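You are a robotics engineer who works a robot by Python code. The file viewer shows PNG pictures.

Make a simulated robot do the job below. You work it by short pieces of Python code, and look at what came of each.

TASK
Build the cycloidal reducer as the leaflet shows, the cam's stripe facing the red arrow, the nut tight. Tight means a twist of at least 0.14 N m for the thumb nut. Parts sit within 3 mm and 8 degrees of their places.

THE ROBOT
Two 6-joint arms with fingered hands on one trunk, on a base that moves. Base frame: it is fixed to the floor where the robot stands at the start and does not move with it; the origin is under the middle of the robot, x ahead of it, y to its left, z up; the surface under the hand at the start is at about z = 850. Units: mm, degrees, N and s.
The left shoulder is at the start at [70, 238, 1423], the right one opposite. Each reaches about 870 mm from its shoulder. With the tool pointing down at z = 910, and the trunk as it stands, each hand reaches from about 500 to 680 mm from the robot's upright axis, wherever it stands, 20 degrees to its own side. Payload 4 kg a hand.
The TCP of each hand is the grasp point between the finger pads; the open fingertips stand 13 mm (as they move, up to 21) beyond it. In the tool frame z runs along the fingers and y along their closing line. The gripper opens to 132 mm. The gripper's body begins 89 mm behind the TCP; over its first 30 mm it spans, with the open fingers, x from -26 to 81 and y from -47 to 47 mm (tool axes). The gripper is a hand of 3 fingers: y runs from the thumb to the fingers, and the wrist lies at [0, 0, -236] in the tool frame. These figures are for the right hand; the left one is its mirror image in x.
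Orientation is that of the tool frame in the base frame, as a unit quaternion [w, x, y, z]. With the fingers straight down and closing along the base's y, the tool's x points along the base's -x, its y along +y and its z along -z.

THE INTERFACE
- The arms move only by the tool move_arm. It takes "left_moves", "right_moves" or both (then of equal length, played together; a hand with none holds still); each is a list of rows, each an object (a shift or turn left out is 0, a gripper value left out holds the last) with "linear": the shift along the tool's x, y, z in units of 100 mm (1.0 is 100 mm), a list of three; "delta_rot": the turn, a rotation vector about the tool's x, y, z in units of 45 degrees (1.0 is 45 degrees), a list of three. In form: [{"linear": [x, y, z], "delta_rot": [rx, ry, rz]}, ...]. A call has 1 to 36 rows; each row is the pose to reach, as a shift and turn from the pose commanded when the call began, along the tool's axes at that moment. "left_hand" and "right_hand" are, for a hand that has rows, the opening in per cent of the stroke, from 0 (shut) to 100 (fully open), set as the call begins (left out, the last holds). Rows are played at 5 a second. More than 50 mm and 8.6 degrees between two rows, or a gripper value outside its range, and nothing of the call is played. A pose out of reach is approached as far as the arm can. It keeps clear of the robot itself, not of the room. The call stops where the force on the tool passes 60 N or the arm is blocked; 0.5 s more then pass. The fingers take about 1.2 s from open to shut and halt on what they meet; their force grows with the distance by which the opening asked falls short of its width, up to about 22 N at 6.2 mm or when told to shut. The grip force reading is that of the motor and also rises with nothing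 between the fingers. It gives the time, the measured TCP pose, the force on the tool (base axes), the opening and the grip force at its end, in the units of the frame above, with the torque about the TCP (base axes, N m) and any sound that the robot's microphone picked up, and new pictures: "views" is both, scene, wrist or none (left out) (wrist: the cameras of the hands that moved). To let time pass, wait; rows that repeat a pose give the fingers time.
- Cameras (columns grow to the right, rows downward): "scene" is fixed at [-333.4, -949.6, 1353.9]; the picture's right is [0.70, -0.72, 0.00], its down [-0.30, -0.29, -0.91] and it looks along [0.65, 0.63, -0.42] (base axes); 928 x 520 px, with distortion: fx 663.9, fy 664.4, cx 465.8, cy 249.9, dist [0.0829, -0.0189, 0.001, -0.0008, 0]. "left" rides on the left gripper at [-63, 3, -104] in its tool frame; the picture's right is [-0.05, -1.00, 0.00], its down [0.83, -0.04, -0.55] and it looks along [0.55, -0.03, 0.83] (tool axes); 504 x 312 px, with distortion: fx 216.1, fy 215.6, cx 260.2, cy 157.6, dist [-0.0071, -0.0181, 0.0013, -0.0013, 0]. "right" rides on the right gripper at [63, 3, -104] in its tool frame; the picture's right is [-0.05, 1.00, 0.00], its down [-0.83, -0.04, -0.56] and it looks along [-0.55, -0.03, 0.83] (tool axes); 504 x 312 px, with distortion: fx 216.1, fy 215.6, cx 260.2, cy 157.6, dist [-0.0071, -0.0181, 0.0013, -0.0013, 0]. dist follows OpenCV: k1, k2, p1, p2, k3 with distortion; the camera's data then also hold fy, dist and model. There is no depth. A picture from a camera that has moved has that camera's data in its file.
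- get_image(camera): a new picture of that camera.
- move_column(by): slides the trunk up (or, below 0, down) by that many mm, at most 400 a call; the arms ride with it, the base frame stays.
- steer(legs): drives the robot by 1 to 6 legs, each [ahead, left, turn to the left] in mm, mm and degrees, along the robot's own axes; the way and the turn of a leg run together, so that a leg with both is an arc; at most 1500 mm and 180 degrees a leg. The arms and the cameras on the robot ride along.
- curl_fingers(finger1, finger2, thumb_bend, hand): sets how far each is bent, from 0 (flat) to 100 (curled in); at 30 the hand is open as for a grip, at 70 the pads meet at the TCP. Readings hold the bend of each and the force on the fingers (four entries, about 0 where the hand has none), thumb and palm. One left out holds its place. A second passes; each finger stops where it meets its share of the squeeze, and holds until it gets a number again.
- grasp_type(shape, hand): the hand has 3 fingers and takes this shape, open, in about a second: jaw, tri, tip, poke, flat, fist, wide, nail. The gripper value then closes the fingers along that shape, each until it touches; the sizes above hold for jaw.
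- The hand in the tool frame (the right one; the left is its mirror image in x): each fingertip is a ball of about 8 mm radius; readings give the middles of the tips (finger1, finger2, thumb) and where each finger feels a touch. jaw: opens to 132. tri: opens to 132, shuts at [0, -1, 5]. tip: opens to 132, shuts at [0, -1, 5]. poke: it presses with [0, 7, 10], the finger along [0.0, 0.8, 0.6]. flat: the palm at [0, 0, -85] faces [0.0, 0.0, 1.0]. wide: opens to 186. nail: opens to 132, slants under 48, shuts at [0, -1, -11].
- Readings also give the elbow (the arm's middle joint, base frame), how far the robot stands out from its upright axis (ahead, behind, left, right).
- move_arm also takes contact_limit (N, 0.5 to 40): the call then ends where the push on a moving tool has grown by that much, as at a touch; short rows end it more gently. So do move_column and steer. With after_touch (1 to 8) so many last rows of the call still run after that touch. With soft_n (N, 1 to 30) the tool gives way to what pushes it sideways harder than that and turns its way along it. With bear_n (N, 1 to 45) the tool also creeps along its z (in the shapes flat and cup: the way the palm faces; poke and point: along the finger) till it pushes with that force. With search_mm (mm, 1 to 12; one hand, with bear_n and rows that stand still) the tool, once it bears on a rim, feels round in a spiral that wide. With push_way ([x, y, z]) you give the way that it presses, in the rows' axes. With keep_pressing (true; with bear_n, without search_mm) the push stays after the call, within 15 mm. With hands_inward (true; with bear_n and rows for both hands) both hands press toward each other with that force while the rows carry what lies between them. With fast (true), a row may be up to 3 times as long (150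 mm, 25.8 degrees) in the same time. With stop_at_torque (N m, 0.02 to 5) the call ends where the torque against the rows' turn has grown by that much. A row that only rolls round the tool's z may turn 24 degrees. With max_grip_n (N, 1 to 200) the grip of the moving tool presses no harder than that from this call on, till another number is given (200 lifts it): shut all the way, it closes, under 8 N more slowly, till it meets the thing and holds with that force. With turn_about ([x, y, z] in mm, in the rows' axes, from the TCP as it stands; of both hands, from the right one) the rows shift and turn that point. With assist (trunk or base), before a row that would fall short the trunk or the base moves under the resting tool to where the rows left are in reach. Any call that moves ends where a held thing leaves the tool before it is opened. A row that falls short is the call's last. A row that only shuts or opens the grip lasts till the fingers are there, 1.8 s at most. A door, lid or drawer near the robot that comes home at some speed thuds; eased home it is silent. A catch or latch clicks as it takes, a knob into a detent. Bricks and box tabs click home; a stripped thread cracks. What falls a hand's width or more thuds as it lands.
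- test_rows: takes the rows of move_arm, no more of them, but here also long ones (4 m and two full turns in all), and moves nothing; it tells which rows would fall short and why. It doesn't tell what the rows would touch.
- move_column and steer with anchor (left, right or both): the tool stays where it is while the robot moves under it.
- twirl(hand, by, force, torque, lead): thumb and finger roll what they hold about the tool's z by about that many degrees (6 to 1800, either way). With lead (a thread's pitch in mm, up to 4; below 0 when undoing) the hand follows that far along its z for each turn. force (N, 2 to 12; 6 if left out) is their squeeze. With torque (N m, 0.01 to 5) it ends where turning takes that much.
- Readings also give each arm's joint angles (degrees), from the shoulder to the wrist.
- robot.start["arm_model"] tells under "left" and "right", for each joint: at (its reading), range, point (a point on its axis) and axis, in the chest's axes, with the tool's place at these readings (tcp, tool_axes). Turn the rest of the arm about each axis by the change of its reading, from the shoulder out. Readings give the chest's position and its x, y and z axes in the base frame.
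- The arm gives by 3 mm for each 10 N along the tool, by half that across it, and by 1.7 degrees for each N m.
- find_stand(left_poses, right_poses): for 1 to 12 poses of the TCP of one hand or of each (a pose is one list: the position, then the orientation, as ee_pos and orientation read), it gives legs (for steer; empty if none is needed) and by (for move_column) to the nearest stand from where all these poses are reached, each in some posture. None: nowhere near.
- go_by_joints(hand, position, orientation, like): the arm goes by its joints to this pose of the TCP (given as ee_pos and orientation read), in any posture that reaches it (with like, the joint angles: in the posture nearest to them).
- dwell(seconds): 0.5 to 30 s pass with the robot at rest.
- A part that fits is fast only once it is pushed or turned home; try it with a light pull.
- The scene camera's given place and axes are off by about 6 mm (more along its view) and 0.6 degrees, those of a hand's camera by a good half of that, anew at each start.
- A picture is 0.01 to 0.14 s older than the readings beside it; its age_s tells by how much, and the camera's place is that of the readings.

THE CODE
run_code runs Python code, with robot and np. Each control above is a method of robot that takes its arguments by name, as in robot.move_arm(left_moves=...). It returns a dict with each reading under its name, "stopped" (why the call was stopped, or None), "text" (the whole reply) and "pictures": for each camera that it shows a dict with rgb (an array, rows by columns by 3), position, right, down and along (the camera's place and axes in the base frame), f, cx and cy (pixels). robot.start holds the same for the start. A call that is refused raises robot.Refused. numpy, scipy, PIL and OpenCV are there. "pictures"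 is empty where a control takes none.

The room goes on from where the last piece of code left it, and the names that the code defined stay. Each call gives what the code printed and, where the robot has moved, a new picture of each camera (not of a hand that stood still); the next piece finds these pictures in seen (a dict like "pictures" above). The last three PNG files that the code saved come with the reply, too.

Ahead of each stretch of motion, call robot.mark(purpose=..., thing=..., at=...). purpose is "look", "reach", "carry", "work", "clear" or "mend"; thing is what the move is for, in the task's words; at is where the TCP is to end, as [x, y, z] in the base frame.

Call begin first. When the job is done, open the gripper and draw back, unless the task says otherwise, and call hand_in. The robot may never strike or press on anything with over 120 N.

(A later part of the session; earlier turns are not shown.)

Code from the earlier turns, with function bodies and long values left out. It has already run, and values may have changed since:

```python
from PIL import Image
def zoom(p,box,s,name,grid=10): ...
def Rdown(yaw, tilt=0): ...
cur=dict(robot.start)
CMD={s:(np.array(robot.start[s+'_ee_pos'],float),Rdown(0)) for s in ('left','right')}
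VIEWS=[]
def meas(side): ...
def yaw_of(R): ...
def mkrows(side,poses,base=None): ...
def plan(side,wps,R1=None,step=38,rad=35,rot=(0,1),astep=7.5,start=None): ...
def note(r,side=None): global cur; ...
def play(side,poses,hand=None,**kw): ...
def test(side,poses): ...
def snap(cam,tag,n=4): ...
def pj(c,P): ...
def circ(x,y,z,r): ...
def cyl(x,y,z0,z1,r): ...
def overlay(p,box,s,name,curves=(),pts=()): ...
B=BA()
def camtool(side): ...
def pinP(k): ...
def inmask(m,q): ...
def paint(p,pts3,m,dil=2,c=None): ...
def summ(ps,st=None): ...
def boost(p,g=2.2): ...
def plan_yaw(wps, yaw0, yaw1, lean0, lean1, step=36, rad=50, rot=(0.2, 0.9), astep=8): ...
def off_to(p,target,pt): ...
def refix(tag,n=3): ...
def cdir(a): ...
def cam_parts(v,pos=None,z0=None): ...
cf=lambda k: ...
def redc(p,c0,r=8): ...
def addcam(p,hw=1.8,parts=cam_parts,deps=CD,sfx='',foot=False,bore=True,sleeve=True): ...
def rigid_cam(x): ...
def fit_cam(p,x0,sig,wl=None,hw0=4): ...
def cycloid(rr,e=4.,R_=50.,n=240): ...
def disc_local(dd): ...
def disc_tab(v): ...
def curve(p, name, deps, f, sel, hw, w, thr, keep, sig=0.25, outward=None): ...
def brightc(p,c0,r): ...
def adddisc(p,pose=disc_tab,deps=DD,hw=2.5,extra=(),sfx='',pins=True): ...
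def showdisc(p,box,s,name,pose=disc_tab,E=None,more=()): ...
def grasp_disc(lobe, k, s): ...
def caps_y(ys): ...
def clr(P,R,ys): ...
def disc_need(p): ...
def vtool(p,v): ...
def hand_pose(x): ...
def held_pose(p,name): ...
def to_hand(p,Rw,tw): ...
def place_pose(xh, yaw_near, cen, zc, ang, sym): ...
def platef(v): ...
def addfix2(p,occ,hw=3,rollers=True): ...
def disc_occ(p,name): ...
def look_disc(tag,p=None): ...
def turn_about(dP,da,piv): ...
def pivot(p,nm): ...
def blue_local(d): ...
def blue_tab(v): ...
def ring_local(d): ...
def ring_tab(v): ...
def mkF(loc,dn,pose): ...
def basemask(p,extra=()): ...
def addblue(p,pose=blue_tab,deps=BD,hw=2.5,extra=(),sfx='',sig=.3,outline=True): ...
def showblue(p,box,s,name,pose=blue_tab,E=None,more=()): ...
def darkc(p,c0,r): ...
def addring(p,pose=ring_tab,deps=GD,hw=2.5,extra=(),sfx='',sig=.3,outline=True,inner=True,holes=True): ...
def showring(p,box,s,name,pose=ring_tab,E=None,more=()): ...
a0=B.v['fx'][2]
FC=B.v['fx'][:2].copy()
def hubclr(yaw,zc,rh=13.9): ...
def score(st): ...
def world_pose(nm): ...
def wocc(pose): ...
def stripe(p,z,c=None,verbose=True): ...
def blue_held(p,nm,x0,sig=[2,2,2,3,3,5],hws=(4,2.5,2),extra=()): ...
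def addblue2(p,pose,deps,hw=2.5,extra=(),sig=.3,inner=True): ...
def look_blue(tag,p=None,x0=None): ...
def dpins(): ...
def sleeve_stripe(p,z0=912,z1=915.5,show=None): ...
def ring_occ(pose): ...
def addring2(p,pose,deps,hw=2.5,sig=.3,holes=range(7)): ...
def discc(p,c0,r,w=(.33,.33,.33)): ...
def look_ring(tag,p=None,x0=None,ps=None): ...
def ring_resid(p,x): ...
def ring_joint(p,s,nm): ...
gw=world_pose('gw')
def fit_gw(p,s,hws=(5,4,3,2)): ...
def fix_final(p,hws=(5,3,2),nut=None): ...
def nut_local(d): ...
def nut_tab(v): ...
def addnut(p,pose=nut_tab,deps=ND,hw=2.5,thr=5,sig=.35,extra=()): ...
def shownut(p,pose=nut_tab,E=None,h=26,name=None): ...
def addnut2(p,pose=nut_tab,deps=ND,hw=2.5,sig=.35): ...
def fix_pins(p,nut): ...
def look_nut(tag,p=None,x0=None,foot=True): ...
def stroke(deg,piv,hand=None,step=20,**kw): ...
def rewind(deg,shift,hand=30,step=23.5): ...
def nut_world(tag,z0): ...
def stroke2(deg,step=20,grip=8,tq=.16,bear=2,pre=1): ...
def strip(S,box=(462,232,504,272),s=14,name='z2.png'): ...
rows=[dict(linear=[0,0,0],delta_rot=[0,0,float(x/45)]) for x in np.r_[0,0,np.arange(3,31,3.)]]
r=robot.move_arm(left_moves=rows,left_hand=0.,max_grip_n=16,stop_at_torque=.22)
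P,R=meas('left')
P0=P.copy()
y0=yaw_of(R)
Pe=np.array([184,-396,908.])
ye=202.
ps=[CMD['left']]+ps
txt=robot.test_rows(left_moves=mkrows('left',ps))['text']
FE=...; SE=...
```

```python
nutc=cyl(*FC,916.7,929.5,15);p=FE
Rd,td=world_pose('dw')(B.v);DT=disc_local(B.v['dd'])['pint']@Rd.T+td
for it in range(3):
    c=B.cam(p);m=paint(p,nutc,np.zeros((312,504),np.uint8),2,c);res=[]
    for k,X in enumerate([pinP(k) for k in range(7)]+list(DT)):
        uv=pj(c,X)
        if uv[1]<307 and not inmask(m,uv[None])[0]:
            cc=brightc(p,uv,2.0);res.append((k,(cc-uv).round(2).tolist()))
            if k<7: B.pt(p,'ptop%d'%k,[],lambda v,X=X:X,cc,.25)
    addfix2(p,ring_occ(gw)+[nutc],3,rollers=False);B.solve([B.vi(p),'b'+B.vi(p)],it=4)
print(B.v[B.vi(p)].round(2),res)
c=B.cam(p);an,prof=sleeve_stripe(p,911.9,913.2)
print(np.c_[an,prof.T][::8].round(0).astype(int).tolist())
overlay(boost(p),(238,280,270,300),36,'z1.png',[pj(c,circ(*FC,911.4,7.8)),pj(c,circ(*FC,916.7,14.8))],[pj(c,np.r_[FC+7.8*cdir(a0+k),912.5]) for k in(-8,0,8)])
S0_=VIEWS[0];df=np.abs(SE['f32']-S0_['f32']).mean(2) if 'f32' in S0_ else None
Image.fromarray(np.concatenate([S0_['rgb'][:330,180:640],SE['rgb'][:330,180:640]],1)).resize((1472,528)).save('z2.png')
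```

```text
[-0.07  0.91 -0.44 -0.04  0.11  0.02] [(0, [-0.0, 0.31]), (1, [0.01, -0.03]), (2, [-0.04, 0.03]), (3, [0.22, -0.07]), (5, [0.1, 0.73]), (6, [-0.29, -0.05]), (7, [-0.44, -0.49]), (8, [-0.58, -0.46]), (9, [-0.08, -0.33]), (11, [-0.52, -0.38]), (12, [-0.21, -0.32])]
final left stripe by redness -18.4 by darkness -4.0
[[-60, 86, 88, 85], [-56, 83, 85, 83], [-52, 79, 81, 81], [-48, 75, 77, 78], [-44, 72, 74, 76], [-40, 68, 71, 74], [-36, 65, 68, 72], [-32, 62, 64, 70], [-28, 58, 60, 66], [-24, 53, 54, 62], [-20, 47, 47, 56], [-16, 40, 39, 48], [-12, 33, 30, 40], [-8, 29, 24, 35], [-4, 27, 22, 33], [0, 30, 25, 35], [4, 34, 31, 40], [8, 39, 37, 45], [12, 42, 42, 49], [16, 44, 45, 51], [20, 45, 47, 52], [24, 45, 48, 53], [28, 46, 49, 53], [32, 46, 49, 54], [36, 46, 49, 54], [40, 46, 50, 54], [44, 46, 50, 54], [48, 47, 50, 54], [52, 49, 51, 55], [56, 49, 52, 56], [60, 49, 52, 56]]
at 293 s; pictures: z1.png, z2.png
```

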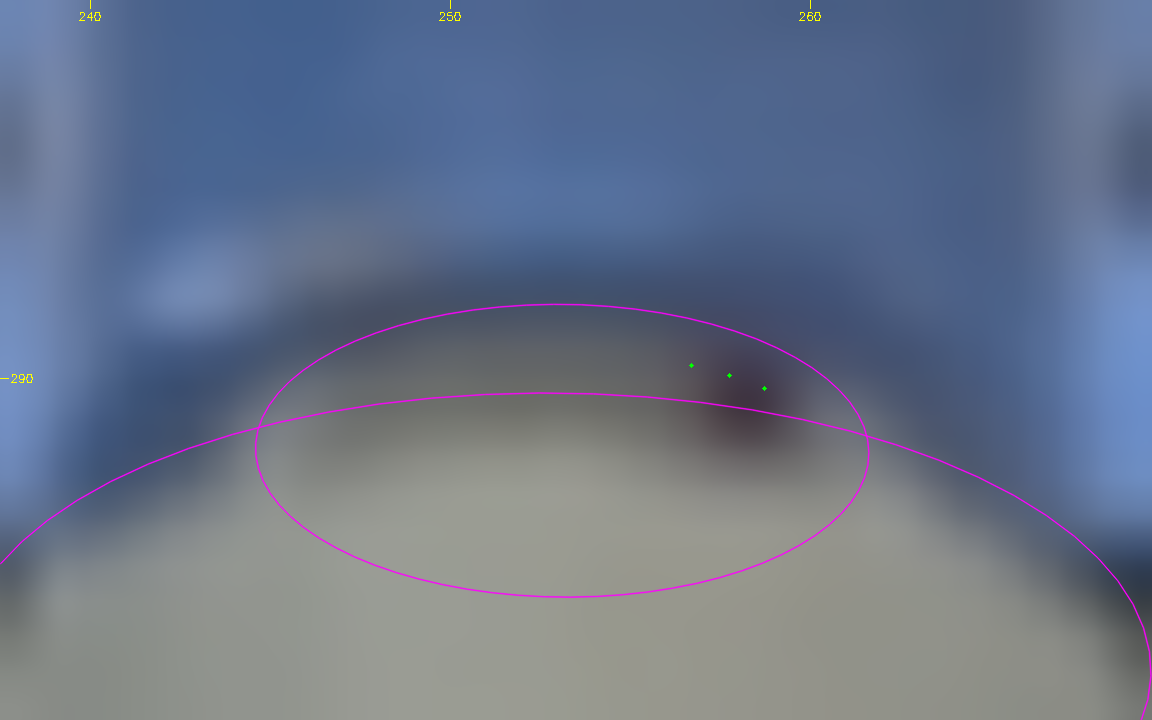

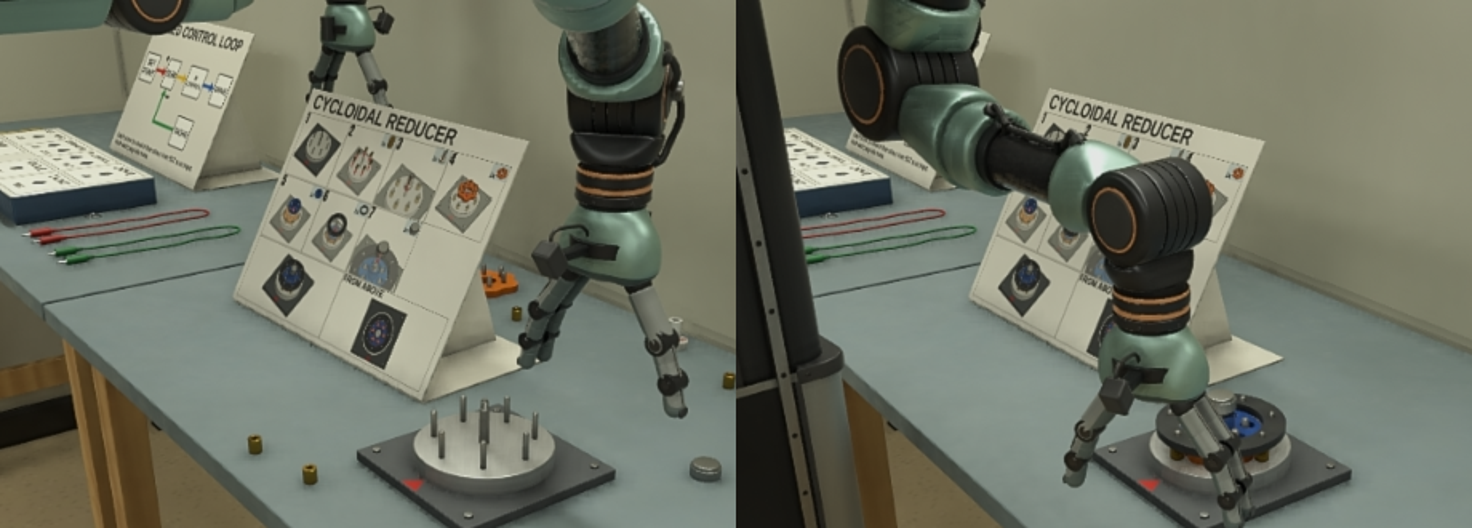

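```python
Pe=np.array([186,-440,1000.]);ps=plan('left',[Pe],None,step=32)
txt=robot.test_rows(left_moves=mkrows('left',ps))['text'];print(txt)
if txt.startswith('every row'):
    robot.mark(purpose='clear',thing='cycloidal reducer',at=Pe.tolist())
    play('left',ps)
    SE2=snap('scene','end',10);zoom(SE2,(395,225,575,345),7.5,'z1.png',20)
```

```text
every row is in reach
left fingertips at the last pose, as now bent (base frame): [[202.0, -512.0, 996.0], [224.0, -503.0, 996.0], [157.0, -368.0, 996.0]]
t=294.6 left pos [ 185.6 -440.9 1000.7] cmd [ 186. -440. 1000.] yaw -158.4 tilt [ 0.1 -0.1] F [-0.6, 0.1, 0.4] T [0.02, 0.04, 0.01] gap 131.1 gf 0.1 ff [0.0, 0.1, 0.1, 0.0, 0.0, 0.0] stop None
  | left joints allow a turn about the tool's z of: [190.0, -150.0]
at 295 s; pictures: scene, left, z1.png
```

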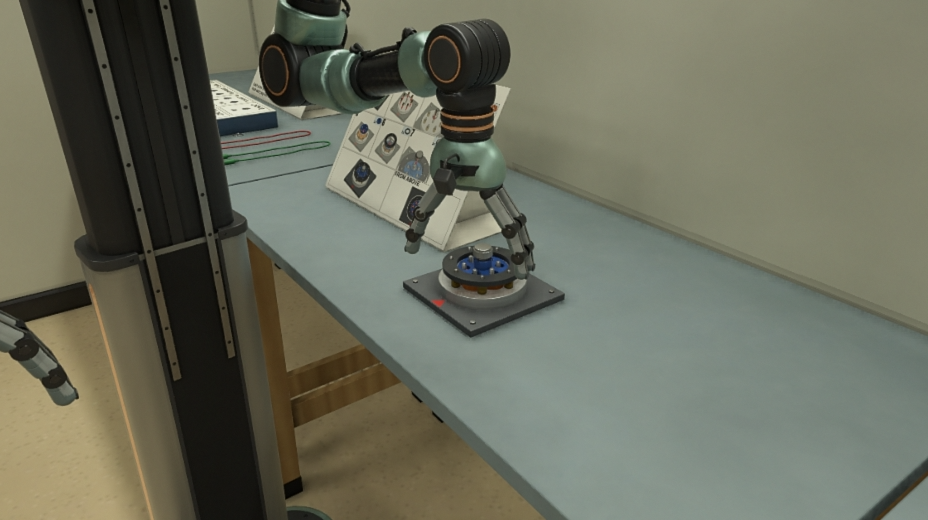

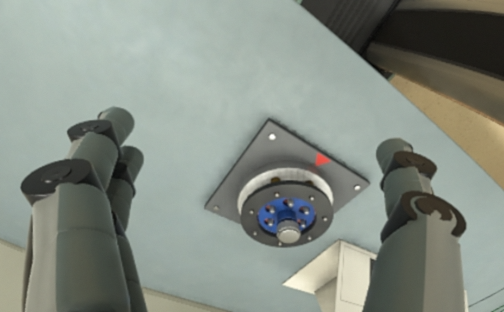

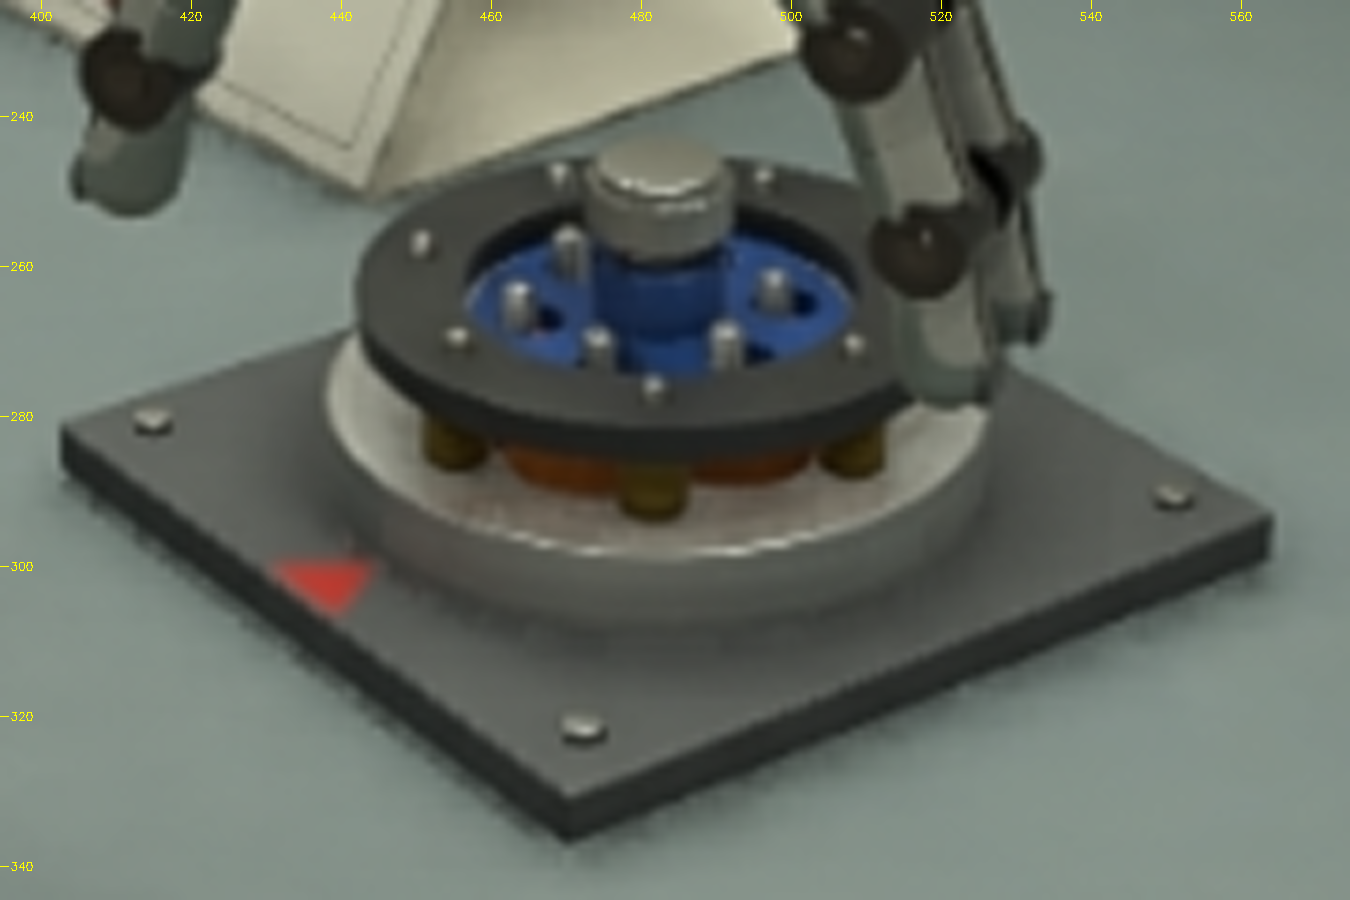

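Request:
hand_in()

```text
Handed in.
```

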